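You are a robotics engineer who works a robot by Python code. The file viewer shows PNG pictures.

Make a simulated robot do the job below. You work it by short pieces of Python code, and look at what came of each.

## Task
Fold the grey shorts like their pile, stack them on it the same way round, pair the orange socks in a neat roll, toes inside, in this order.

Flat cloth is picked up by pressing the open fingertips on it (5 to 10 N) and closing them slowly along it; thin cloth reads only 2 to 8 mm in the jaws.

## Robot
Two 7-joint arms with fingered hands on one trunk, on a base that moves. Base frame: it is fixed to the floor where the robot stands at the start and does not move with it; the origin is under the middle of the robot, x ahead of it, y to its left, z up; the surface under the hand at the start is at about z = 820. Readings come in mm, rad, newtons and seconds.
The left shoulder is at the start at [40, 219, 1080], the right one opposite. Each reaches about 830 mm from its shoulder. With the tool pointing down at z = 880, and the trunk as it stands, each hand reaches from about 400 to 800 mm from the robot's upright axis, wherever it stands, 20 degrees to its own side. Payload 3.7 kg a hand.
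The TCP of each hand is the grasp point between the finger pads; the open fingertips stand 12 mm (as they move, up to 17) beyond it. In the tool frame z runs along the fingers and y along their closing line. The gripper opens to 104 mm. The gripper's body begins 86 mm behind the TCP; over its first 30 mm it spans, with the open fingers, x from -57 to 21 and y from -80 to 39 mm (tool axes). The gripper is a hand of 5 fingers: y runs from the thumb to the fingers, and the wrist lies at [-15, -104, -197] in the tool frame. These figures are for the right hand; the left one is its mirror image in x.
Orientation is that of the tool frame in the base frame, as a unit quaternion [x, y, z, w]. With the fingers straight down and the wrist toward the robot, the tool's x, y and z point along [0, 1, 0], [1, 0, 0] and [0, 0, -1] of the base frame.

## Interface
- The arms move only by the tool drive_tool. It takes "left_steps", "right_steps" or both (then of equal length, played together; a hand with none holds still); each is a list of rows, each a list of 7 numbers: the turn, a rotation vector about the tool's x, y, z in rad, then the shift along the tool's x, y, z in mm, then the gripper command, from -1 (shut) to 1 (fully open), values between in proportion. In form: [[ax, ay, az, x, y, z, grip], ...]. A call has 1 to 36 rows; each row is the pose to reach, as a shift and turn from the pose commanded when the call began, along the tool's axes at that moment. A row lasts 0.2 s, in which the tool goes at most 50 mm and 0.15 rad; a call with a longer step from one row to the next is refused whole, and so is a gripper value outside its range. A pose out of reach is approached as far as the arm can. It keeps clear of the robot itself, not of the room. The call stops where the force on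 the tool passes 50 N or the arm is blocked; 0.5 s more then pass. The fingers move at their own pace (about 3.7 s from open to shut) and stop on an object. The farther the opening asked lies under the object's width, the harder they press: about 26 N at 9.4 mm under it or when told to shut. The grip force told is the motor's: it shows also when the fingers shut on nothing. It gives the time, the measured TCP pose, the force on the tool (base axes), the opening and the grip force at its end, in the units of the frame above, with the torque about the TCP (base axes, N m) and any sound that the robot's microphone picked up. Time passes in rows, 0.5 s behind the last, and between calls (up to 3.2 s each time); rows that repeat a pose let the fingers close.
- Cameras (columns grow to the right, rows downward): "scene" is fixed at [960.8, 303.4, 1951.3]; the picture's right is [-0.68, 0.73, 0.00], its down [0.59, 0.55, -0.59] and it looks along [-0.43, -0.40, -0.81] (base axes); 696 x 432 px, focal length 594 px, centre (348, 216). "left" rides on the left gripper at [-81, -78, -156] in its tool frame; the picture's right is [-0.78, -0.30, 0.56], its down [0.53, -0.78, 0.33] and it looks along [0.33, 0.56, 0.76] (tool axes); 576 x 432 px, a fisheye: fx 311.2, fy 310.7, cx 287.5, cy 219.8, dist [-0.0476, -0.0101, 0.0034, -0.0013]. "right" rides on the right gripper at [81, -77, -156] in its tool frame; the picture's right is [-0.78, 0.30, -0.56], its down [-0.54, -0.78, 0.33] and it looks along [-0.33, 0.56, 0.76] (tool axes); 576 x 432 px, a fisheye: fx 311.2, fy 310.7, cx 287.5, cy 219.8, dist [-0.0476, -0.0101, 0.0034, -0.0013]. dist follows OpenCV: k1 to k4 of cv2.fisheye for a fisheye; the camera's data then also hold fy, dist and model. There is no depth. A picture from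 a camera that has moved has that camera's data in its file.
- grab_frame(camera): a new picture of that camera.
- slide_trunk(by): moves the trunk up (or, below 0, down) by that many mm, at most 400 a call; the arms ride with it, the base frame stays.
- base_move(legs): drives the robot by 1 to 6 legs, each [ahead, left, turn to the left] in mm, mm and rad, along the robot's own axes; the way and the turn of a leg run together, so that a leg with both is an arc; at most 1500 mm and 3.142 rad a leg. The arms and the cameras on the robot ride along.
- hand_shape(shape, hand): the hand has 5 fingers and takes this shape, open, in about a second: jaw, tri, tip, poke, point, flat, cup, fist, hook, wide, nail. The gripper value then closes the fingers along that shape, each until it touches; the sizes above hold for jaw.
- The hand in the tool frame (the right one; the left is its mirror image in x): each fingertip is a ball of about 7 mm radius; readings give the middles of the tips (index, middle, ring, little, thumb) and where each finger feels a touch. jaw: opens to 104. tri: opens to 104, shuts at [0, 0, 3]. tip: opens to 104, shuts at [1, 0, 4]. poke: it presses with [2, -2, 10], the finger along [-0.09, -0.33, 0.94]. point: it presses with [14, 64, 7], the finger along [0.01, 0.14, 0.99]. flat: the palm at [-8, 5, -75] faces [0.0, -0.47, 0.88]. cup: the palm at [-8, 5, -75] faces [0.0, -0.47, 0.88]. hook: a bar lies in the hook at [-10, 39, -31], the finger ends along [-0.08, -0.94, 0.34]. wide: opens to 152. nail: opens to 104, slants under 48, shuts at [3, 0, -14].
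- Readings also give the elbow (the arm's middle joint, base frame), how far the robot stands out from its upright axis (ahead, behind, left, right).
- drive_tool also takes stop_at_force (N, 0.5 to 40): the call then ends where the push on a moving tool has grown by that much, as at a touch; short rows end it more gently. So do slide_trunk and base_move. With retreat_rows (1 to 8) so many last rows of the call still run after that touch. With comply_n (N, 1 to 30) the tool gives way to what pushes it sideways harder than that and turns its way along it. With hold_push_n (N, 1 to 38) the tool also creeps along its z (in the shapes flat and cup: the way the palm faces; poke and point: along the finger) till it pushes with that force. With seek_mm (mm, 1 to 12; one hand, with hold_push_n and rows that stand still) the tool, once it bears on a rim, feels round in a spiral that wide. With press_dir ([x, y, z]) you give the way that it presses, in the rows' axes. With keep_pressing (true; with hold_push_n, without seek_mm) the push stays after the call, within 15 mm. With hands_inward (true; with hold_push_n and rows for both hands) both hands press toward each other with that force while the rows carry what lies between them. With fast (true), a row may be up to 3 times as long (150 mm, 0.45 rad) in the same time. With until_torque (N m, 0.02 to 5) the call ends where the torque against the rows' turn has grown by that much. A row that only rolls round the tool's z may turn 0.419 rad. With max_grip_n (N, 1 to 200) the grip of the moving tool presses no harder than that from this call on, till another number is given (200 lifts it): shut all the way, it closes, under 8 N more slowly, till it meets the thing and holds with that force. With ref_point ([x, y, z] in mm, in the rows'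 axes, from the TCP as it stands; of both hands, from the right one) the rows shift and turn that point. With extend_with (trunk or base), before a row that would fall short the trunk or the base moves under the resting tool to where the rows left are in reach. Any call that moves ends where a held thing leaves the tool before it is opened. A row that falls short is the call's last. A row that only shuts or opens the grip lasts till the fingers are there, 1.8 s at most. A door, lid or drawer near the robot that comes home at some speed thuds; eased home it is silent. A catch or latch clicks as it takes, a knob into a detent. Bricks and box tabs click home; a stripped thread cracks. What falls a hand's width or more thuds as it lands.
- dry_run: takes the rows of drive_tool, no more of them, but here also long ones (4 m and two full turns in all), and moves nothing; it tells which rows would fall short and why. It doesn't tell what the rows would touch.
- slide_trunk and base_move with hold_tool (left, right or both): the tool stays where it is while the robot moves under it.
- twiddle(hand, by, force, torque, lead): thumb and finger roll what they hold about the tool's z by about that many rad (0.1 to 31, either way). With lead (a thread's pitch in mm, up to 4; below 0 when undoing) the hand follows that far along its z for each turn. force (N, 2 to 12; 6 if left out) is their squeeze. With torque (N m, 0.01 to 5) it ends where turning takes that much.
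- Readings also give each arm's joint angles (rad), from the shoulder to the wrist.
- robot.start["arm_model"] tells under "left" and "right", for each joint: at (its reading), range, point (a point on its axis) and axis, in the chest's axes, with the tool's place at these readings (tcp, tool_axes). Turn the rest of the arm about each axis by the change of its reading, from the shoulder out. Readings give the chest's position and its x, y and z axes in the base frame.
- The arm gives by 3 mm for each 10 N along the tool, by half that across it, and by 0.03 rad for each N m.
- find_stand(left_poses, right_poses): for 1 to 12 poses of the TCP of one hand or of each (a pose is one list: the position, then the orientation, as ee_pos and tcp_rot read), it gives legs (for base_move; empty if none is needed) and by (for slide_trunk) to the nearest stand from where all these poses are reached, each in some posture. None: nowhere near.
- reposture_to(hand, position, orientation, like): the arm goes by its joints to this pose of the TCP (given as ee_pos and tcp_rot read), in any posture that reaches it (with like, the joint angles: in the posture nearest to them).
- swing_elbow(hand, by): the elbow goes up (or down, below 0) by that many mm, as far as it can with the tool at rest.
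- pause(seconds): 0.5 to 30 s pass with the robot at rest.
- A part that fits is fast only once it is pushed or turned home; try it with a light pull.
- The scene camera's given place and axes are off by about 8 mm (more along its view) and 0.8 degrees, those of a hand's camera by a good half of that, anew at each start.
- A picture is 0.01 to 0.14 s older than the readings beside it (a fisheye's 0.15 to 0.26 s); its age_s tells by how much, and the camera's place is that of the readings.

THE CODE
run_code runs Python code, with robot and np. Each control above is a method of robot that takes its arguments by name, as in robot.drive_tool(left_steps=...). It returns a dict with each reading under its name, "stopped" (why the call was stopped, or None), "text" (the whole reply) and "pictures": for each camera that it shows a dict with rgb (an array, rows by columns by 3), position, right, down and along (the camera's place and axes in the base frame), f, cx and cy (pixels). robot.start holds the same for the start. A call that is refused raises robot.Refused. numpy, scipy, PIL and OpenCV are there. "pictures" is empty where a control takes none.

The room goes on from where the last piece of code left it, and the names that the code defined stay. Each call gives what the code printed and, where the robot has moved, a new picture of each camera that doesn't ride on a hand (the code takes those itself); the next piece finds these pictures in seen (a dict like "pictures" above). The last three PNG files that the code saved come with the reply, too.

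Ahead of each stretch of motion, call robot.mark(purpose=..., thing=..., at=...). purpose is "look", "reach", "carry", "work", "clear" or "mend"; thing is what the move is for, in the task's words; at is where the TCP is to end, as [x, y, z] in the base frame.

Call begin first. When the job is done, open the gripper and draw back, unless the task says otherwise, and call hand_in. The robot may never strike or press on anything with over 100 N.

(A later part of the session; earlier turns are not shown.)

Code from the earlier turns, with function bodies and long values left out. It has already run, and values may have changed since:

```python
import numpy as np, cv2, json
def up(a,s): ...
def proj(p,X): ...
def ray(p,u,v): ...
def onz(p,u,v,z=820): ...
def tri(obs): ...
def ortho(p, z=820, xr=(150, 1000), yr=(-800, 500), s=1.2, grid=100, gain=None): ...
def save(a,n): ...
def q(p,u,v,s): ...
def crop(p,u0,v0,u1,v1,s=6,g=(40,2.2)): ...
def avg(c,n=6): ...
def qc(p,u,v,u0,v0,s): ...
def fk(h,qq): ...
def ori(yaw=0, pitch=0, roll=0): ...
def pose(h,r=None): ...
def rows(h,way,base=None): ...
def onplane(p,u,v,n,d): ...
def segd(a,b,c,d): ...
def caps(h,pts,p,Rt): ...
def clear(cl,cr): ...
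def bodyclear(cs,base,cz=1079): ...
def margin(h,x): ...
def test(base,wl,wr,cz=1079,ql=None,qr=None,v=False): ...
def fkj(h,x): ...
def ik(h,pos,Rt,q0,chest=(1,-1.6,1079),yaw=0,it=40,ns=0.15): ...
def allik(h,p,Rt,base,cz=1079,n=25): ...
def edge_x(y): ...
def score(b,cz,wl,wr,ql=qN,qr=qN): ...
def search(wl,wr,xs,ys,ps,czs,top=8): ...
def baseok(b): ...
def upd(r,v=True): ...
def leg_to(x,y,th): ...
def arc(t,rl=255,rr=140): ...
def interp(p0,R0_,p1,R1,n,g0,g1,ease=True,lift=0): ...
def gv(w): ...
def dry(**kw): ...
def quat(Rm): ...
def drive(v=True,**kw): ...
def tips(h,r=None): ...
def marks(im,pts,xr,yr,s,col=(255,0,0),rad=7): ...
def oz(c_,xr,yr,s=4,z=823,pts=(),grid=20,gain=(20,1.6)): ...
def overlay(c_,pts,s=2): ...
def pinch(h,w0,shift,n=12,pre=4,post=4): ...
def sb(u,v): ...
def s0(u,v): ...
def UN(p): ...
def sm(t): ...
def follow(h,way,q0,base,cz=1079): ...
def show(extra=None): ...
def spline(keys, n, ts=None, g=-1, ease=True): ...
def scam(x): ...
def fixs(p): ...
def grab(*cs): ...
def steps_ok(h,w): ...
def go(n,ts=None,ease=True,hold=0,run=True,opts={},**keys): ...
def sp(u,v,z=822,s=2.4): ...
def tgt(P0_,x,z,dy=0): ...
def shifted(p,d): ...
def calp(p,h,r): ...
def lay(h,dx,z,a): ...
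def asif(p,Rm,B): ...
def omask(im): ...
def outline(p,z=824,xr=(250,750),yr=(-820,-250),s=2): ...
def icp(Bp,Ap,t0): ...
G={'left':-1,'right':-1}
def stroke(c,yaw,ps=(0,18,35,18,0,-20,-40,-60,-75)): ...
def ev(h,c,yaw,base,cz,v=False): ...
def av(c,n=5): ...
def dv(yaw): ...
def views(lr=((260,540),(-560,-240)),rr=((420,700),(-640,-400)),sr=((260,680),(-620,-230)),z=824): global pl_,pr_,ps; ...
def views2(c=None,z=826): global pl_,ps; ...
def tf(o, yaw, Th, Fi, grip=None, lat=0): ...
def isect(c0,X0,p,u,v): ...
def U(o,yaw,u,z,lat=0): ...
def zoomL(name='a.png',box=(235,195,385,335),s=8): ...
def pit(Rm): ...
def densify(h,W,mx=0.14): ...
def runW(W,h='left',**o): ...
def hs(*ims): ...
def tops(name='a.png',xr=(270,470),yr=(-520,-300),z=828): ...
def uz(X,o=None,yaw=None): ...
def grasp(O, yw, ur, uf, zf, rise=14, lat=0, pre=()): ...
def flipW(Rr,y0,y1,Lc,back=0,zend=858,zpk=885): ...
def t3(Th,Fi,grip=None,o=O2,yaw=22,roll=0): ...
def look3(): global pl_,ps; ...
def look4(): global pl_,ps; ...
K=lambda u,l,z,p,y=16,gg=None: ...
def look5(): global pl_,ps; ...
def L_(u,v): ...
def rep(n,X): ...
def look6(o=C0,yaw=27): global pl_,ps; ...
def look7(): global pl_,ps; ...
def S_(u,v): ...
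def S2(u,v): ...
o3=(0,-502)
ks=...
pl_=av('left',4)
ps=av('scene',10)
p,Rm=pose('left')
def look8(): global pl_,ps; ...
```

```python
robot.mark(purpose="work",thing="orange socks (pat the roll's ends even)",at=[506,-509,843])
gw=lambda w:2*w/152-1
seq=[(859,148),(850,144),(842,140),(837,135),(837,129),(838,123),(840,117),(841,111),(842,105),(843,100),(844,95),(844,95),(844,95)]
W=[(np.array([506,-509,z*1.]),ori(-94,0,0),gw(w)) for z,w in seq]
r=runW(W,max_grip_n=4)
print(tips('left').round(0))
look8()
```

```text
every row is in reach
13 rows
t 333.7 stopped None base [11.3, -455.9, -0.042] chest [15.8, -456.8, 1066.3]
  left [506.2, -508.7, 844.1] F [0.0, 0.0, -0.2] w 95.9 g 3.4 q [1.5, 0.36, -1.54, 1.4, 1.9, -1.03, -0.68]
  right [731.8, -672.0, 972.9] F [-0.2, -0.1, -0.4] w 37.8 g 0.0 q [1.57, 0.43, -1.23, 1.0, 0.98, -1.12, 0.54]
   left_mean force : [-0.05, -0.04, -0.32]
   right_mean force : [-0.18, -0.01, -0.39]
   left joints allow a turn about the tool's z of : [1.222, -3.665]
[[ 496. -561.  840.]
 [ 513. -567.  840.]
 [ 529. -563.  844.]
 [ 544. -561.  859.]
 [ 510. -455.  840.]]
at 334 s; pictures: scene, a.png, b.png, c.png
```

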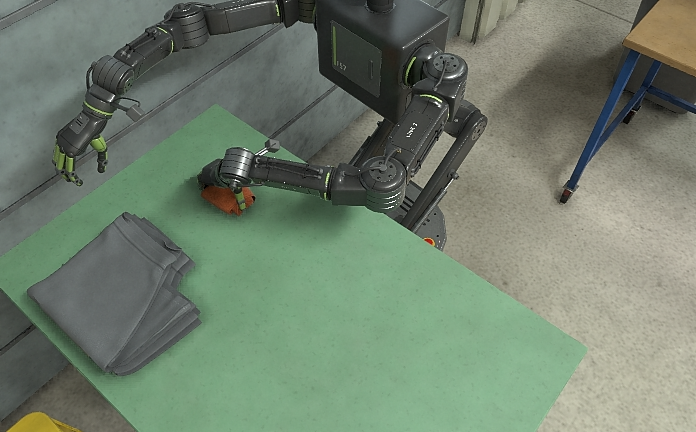

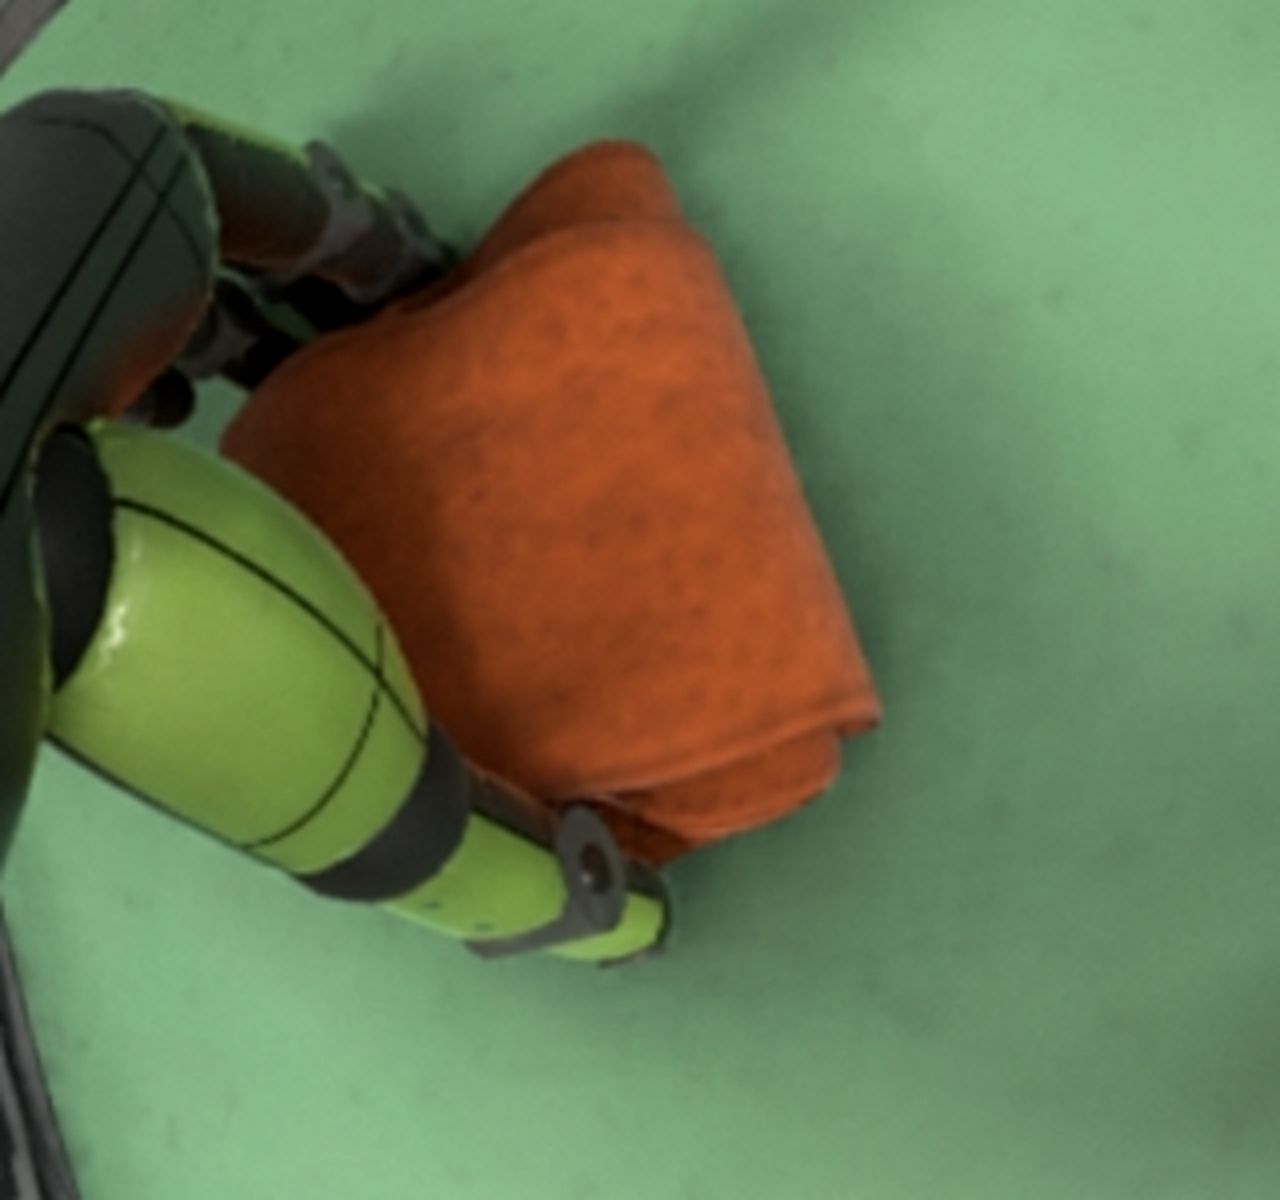

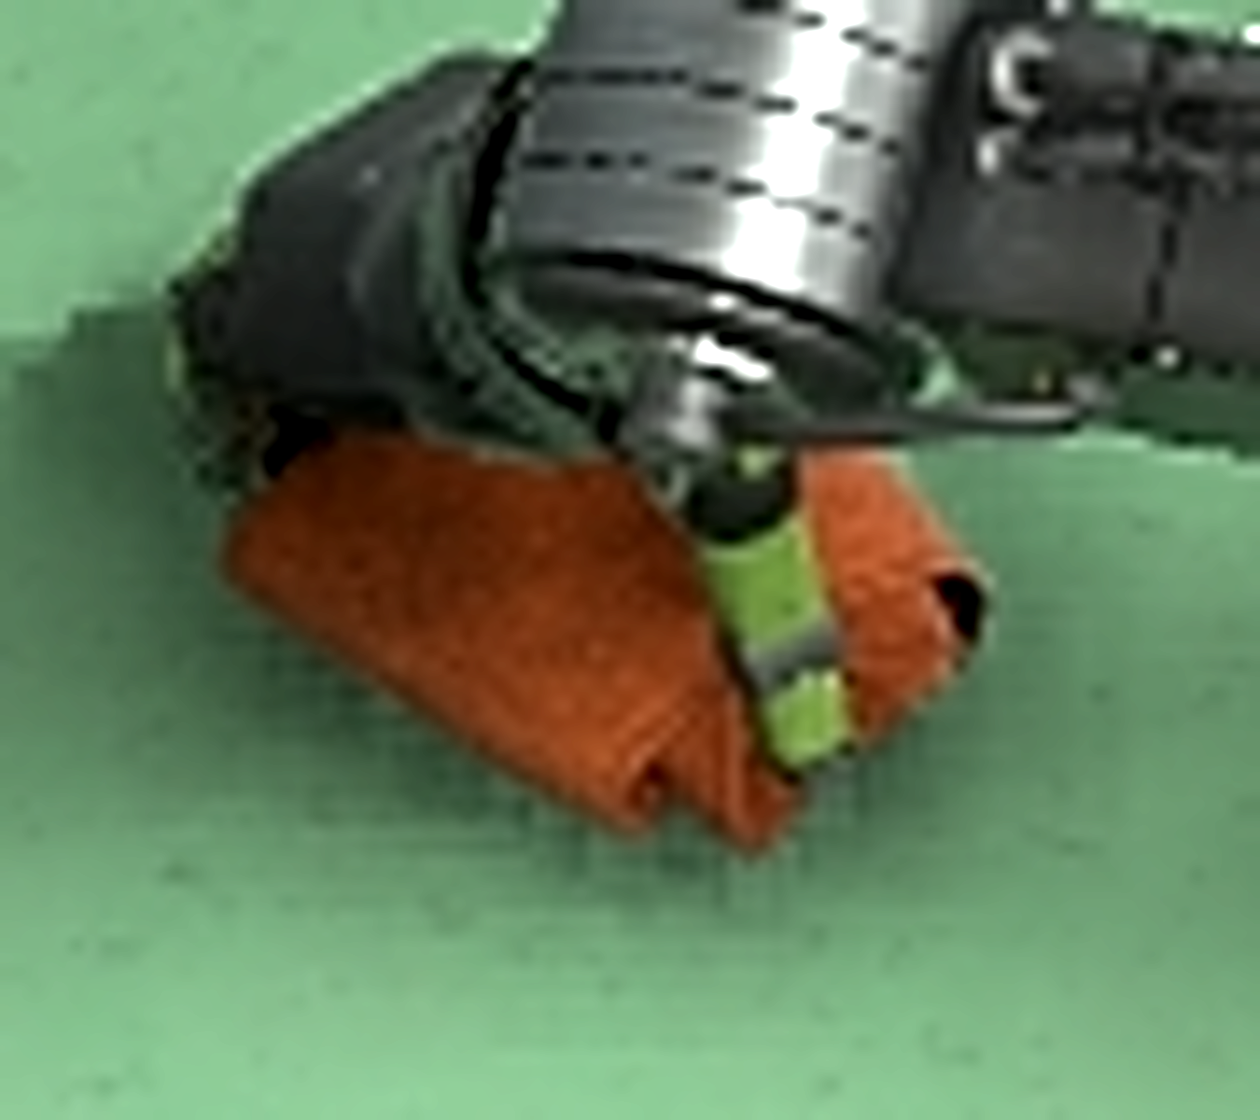

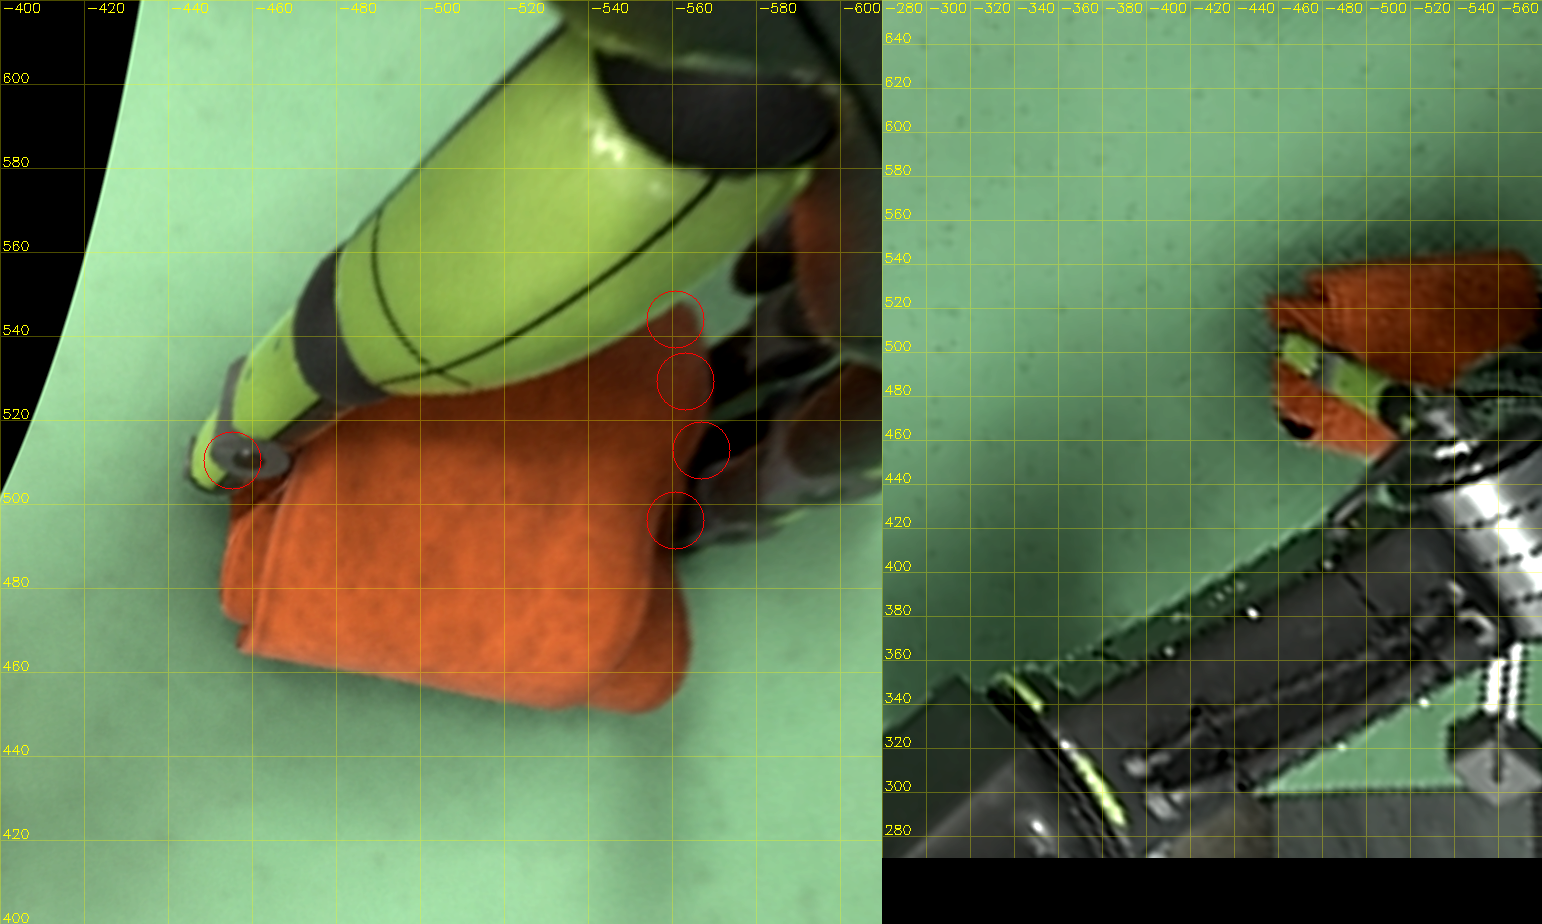

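```python
robot.mark(purpose="clear",thing="orange socks (roll)",at=[500,-500,930])
seq=[(844,102),(843,109),(842,116),(842,123),(844,129),(852,133),(870,133),(895,133),(918,133),(930,133)]
W=[(np.array([506,-509,z*1.]),ori(-94,0,0),gw(w)) for z,w in seq]
r=runW(W,max_grip_n=200)
look8()
```

```text
every row is in reach
10 rows
t 342.6 stopped None base [11.3, -455.9, -0.042] chest [15.7, -456.8, 1066.9]
  left [505.4, -509.0, 929.8] F [0.0, 0.0, -0.2] w 132.3 g 0.1 q [1.66, 0.36, -1.5, 1.39, 1.99, -1.14, -0.63]
  right [731.8, -672.0, 972.6] F [-0.3, 0.0, -0.3] w 37.8 g 0.1 q [1.57, 0.43, -1.23, 1.0, 0.98, -1.12, 0.54]
   left joints allow a turn about the tool's z of : [1.222, -3.316]
at 343 s; pictures: scene, a.png, b.png, c.png
```

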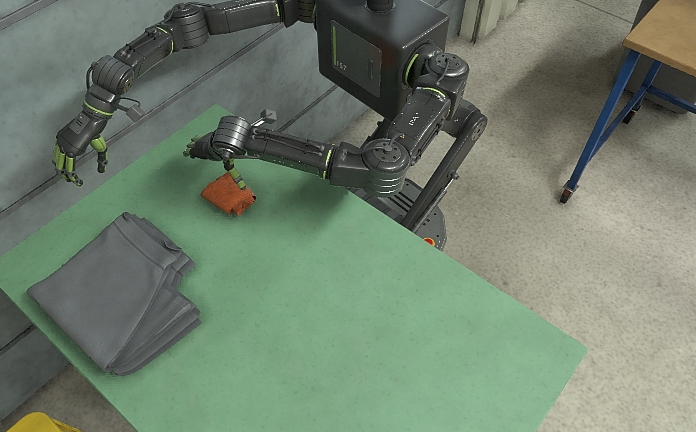

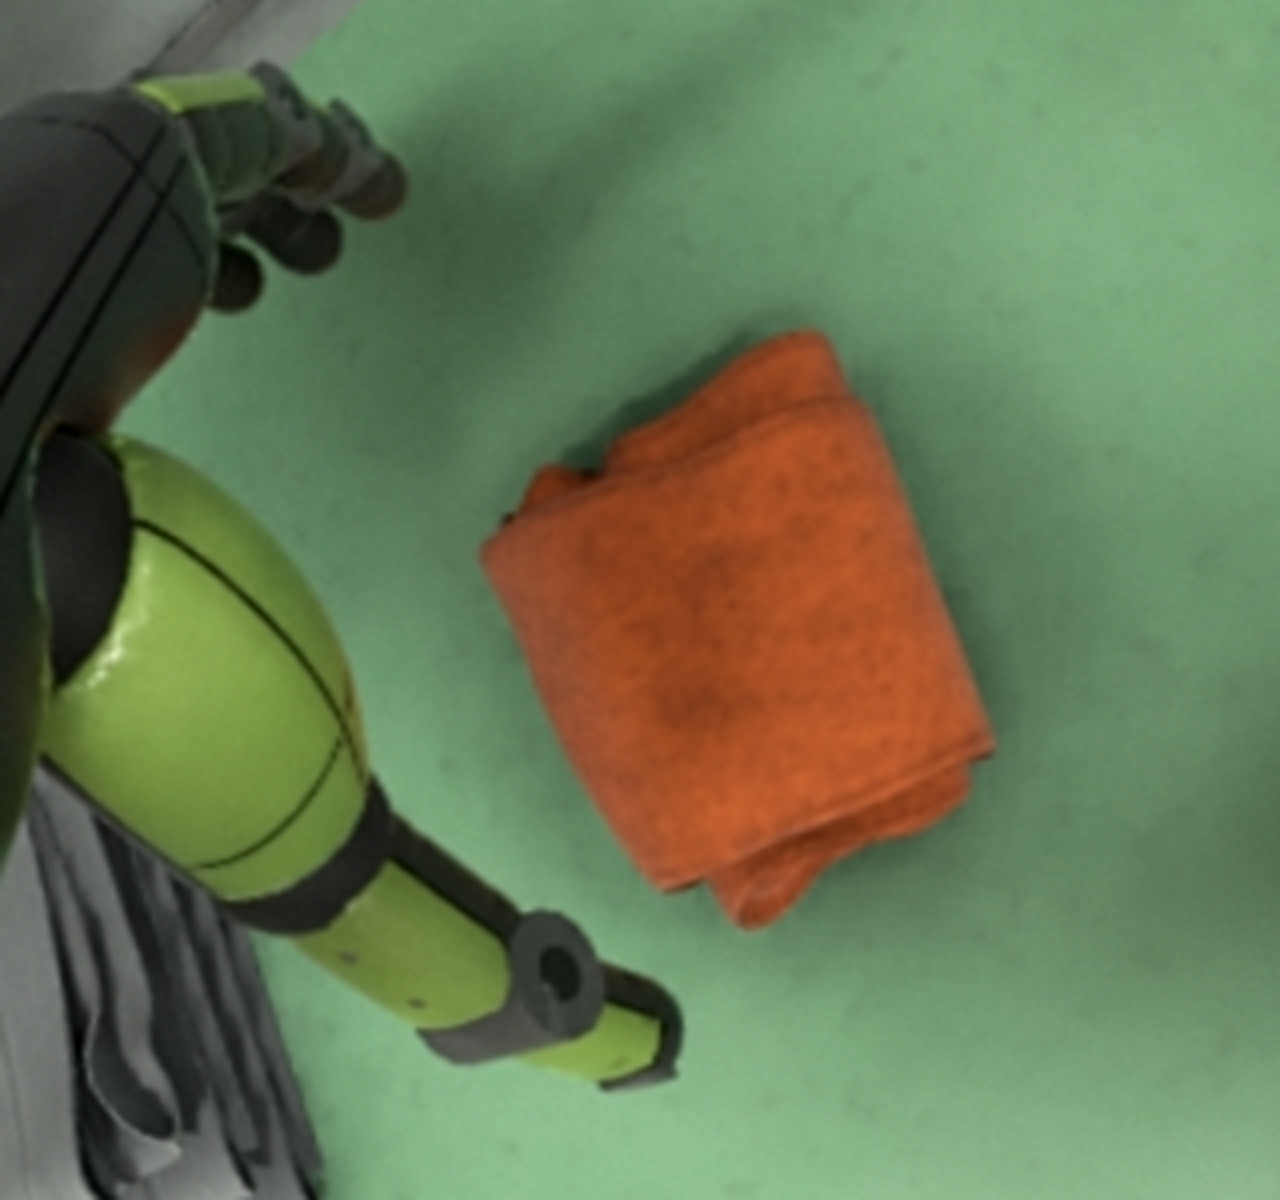

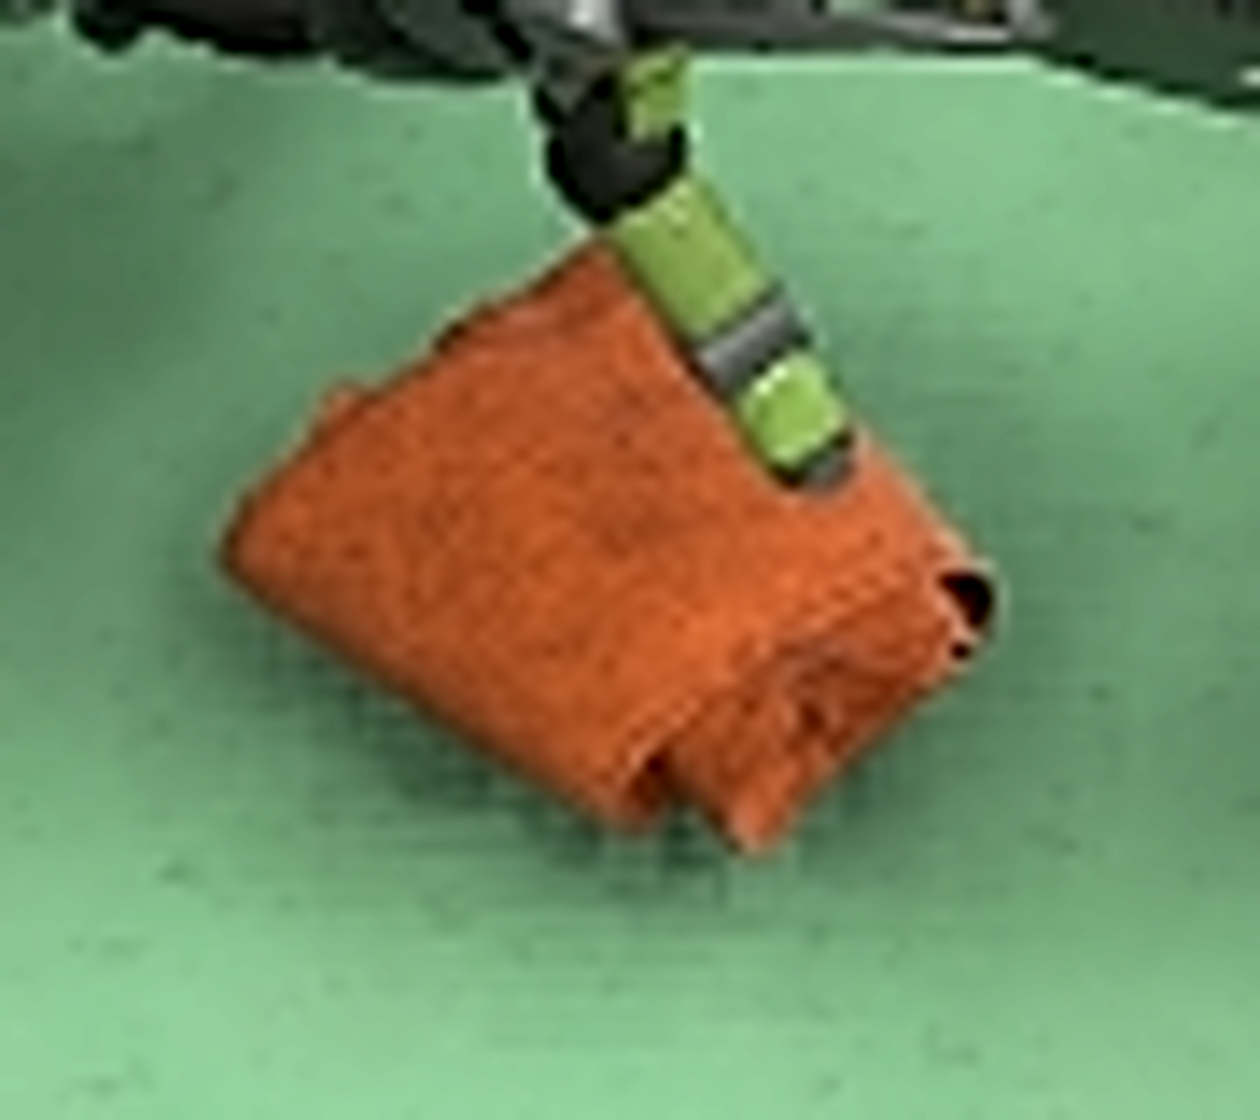

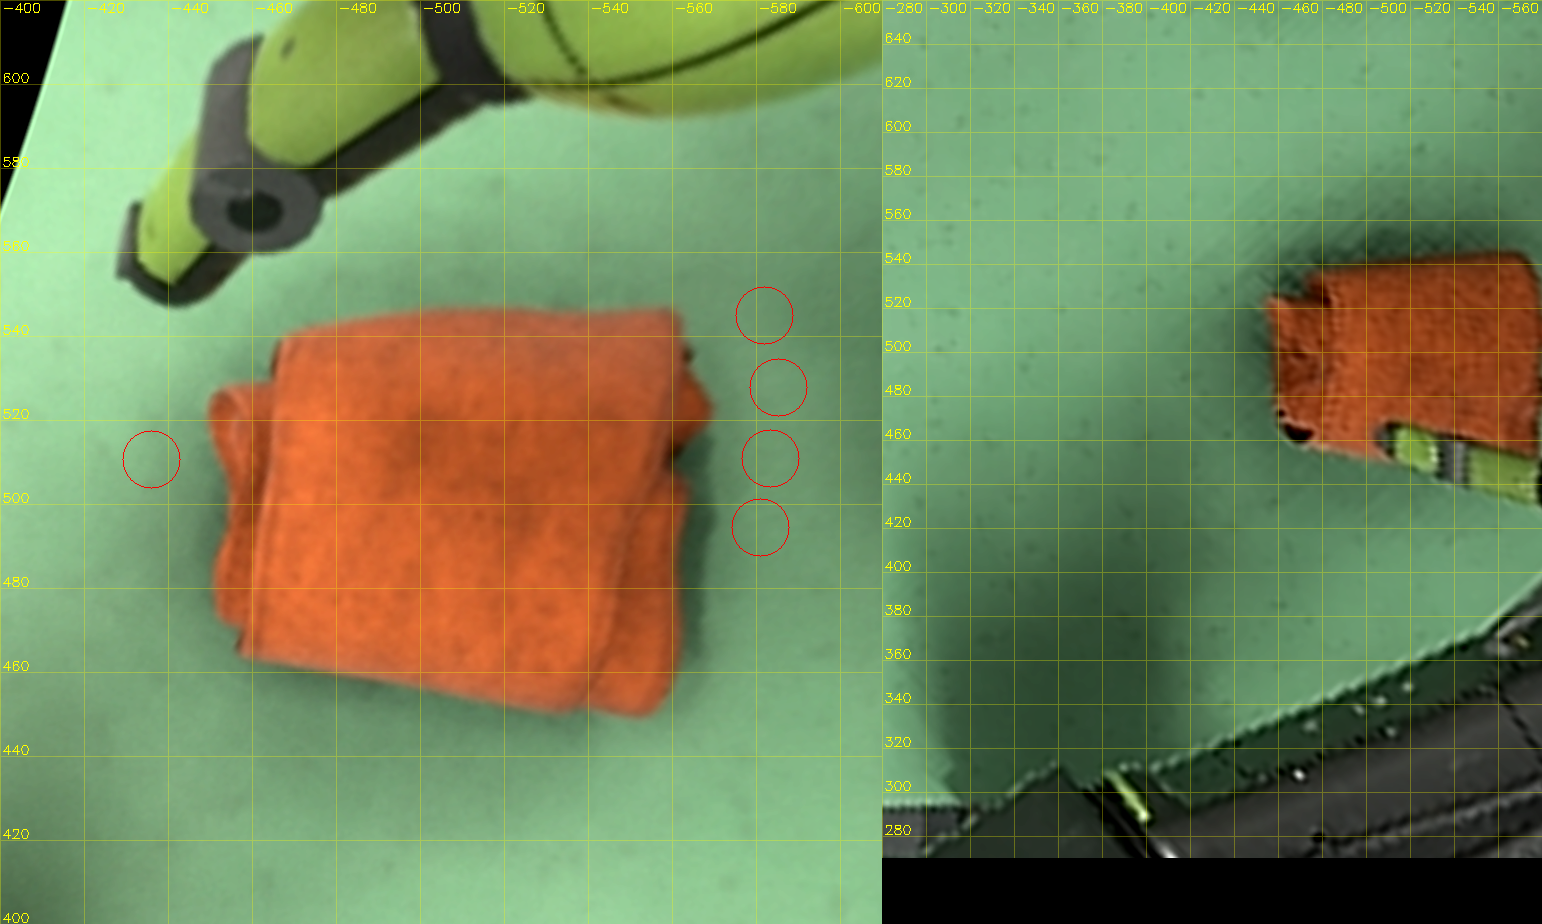

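```python
qL=np.array([1.66,0.36,-1.5,1.39,1.99,-1.14,-0.63]); qR=np.array([1.57,0.43,-1.23,1.0,0.98,-1.12,0.54])
pr0,Rr0=pose('right'); pl0,Rl0=pose('left')
for tr in ([650,-672,1010],[660,-660,1020],[620,-680,1010]):
    wr=[(pr0+(np.array(tr)-pr0)*t,Rr0) for t in np.linspace(0,1,5)]
    wl=[(pl0+(np.array([470,-300,990])-pl0)*t,ori(-94+54*t,0,0)) for t in np.linspace(0,1,5)]
    res,A,B=test((11.3,-455.9,-0.042),wl,wr,cz=1067)
    print(tr,np.round(res[-1],2),A[-1][3][3].round(),B[0][3][3].round(),B[-1][3][3].round())
```

```text
[650, -672, 1010] [  0.     0.     0.48   0.68 240.55 213.44] [ 239.   19. 1137.] [ 336. -805. 1072.] [ 302. -863. 1080.]
[660, -660, 1020] [  0.     0.     0.48   0.68 233.88 213.44] [ 239.   19. 1137.] [ 336. -805. 1072.] [ 312. -848. 1087.]
[620, -680, 1010] [  0.     0.     0.48   0.64 244.8  213.44] [ 239.   19. 1137.] [ 336. -805. 1072.] [ 285. -884. 1077.]
at 343 s; pictures: none, as the robot has not moved
```

```python
robot.mark(purpose="clear",thing="orange socks and grey shorts",at=[470,-320,990])
r=go(14,left=[(np.array([470,-320,990.]),ori(-75,0,0),1.0)],right=[(np.array([660,-660,1020.]),Rr0,1.0)])
print(r['right_elbow'],r['left_elbow'])
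pl_=av('left',5); ps=av('scene',12); pr_=av('right',3)
u,v=proj(pl_,np.array([500,-505,840.])); u=int(u); v=int(v); print(u,v)
save(crop(pl_,max(0,u-60),max(0,v-55),u+60,v+55,10,g=(10,1.4)),'a.png')
save(crop(ps,190,160,270,230,15,g=(15,1.5)),'b.png')
save(crop(ps,10,150,290,390,5,g=(15,1.3)),'c.png')
```

```text
every row is in reach
t 346.5 stopped None base [11.3, -455.9, -0.042] chest [15.0, -455.6, 1066.2]
  left [469.8, -319.4, 990.0] F [0.0, -0.2, -0.3] w 151.5 g 0.1 q [1.79, 0.95, -1.46, 1.8, 2.01, -1.22, -0.4]
  right [659.3, -659.0, 1020.0] F [-0.2, 0.0, -0.3] w 99.9 g 0.1 q [1.61, 0.58, -1.19, 1.4, 0.98, -1.34, 0.72]
   left joints allow a turn about the tool's z of : [2.443, -3.665]
   right joints allow a turn about the tool's z of : [1.571, -1.396]
[310.1, -848.2, 1084.1] [267.9, -0.9, 1112.0]
322 164
at 347 s; pictures: scene, a.png, b.png, c.png
```

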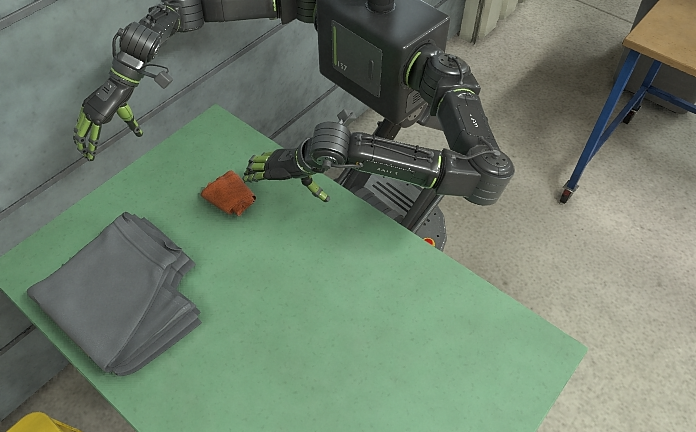

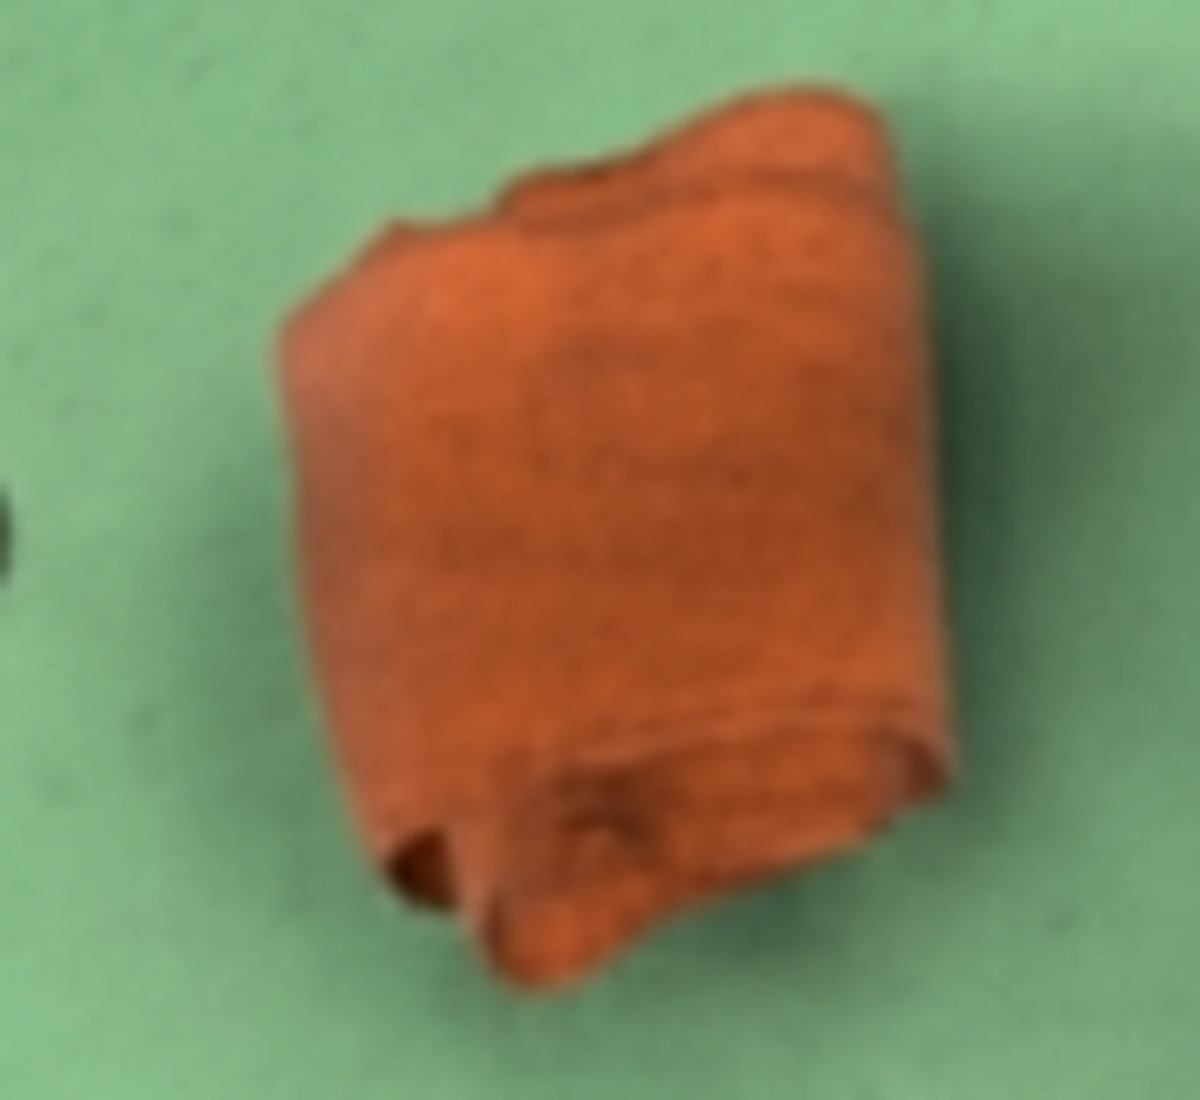

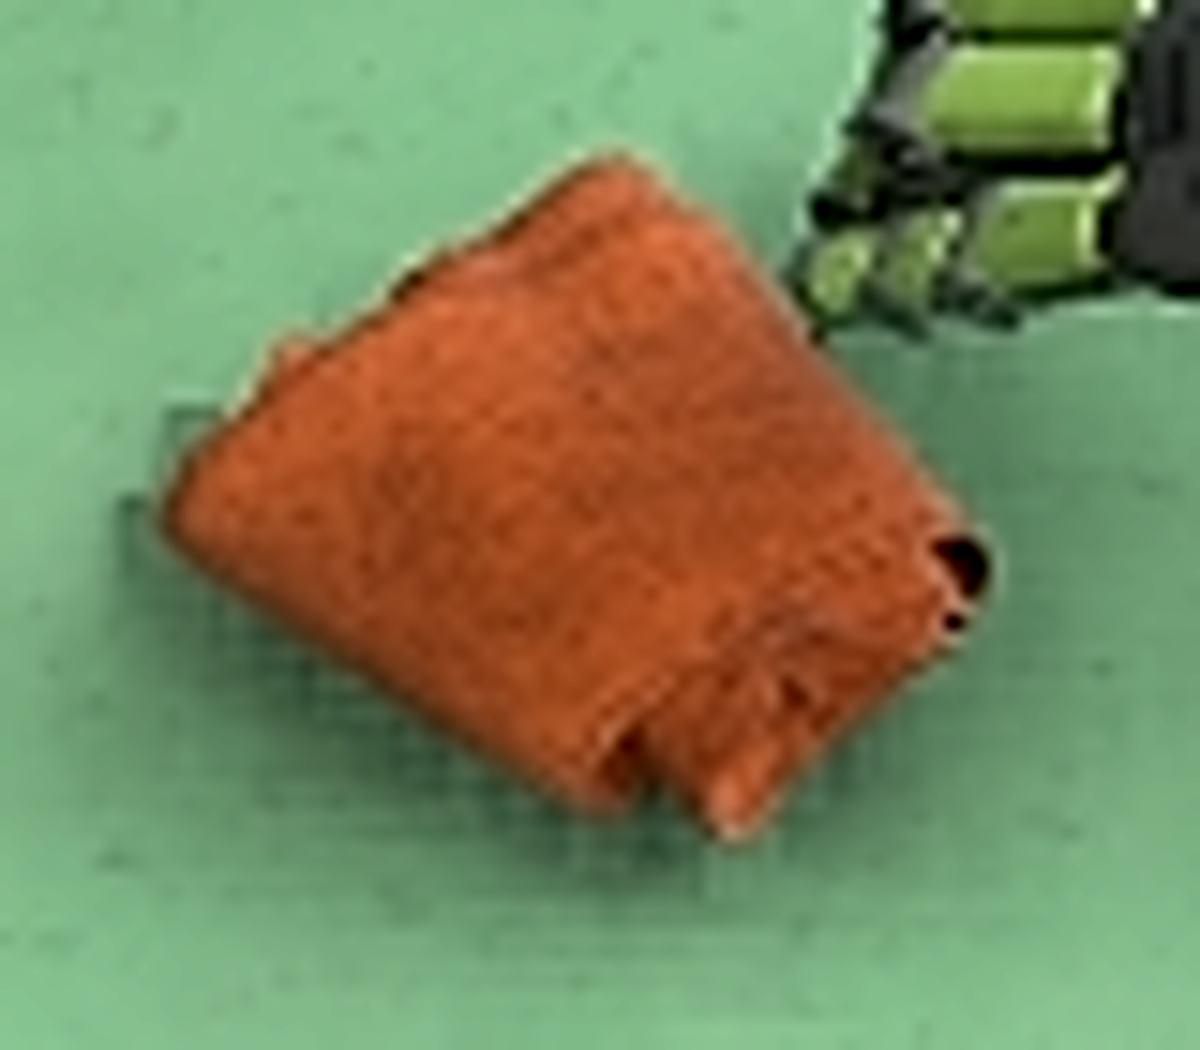

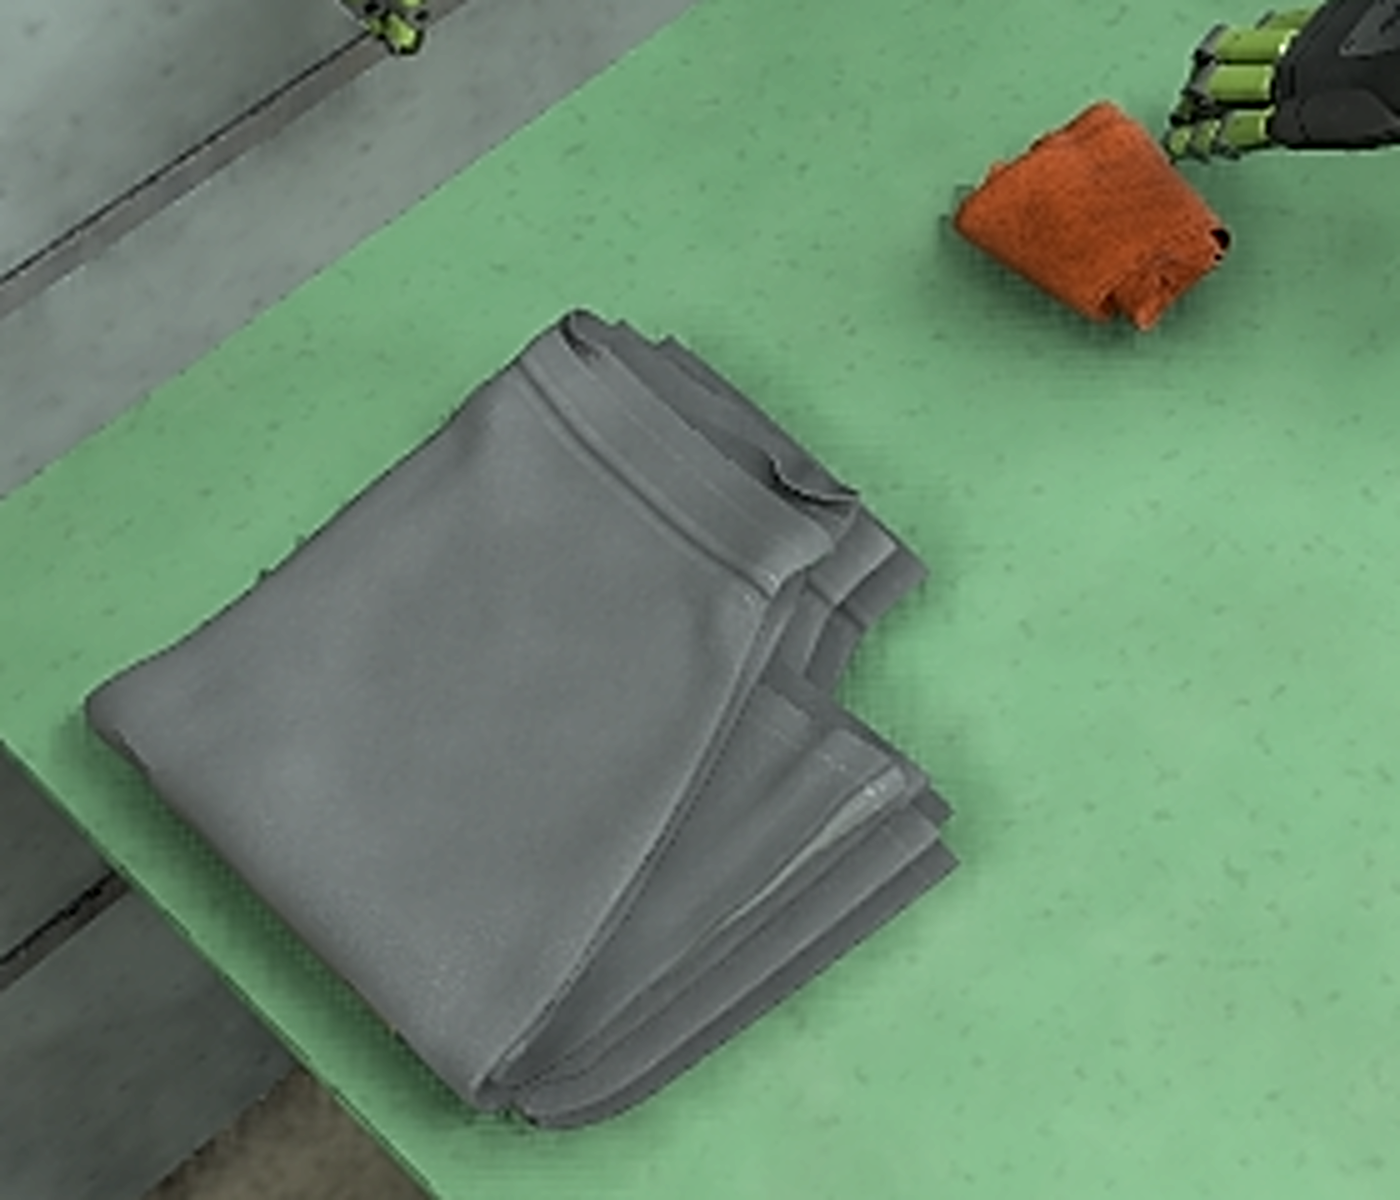

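Request:
hand_in()

```text
Handed in.
```

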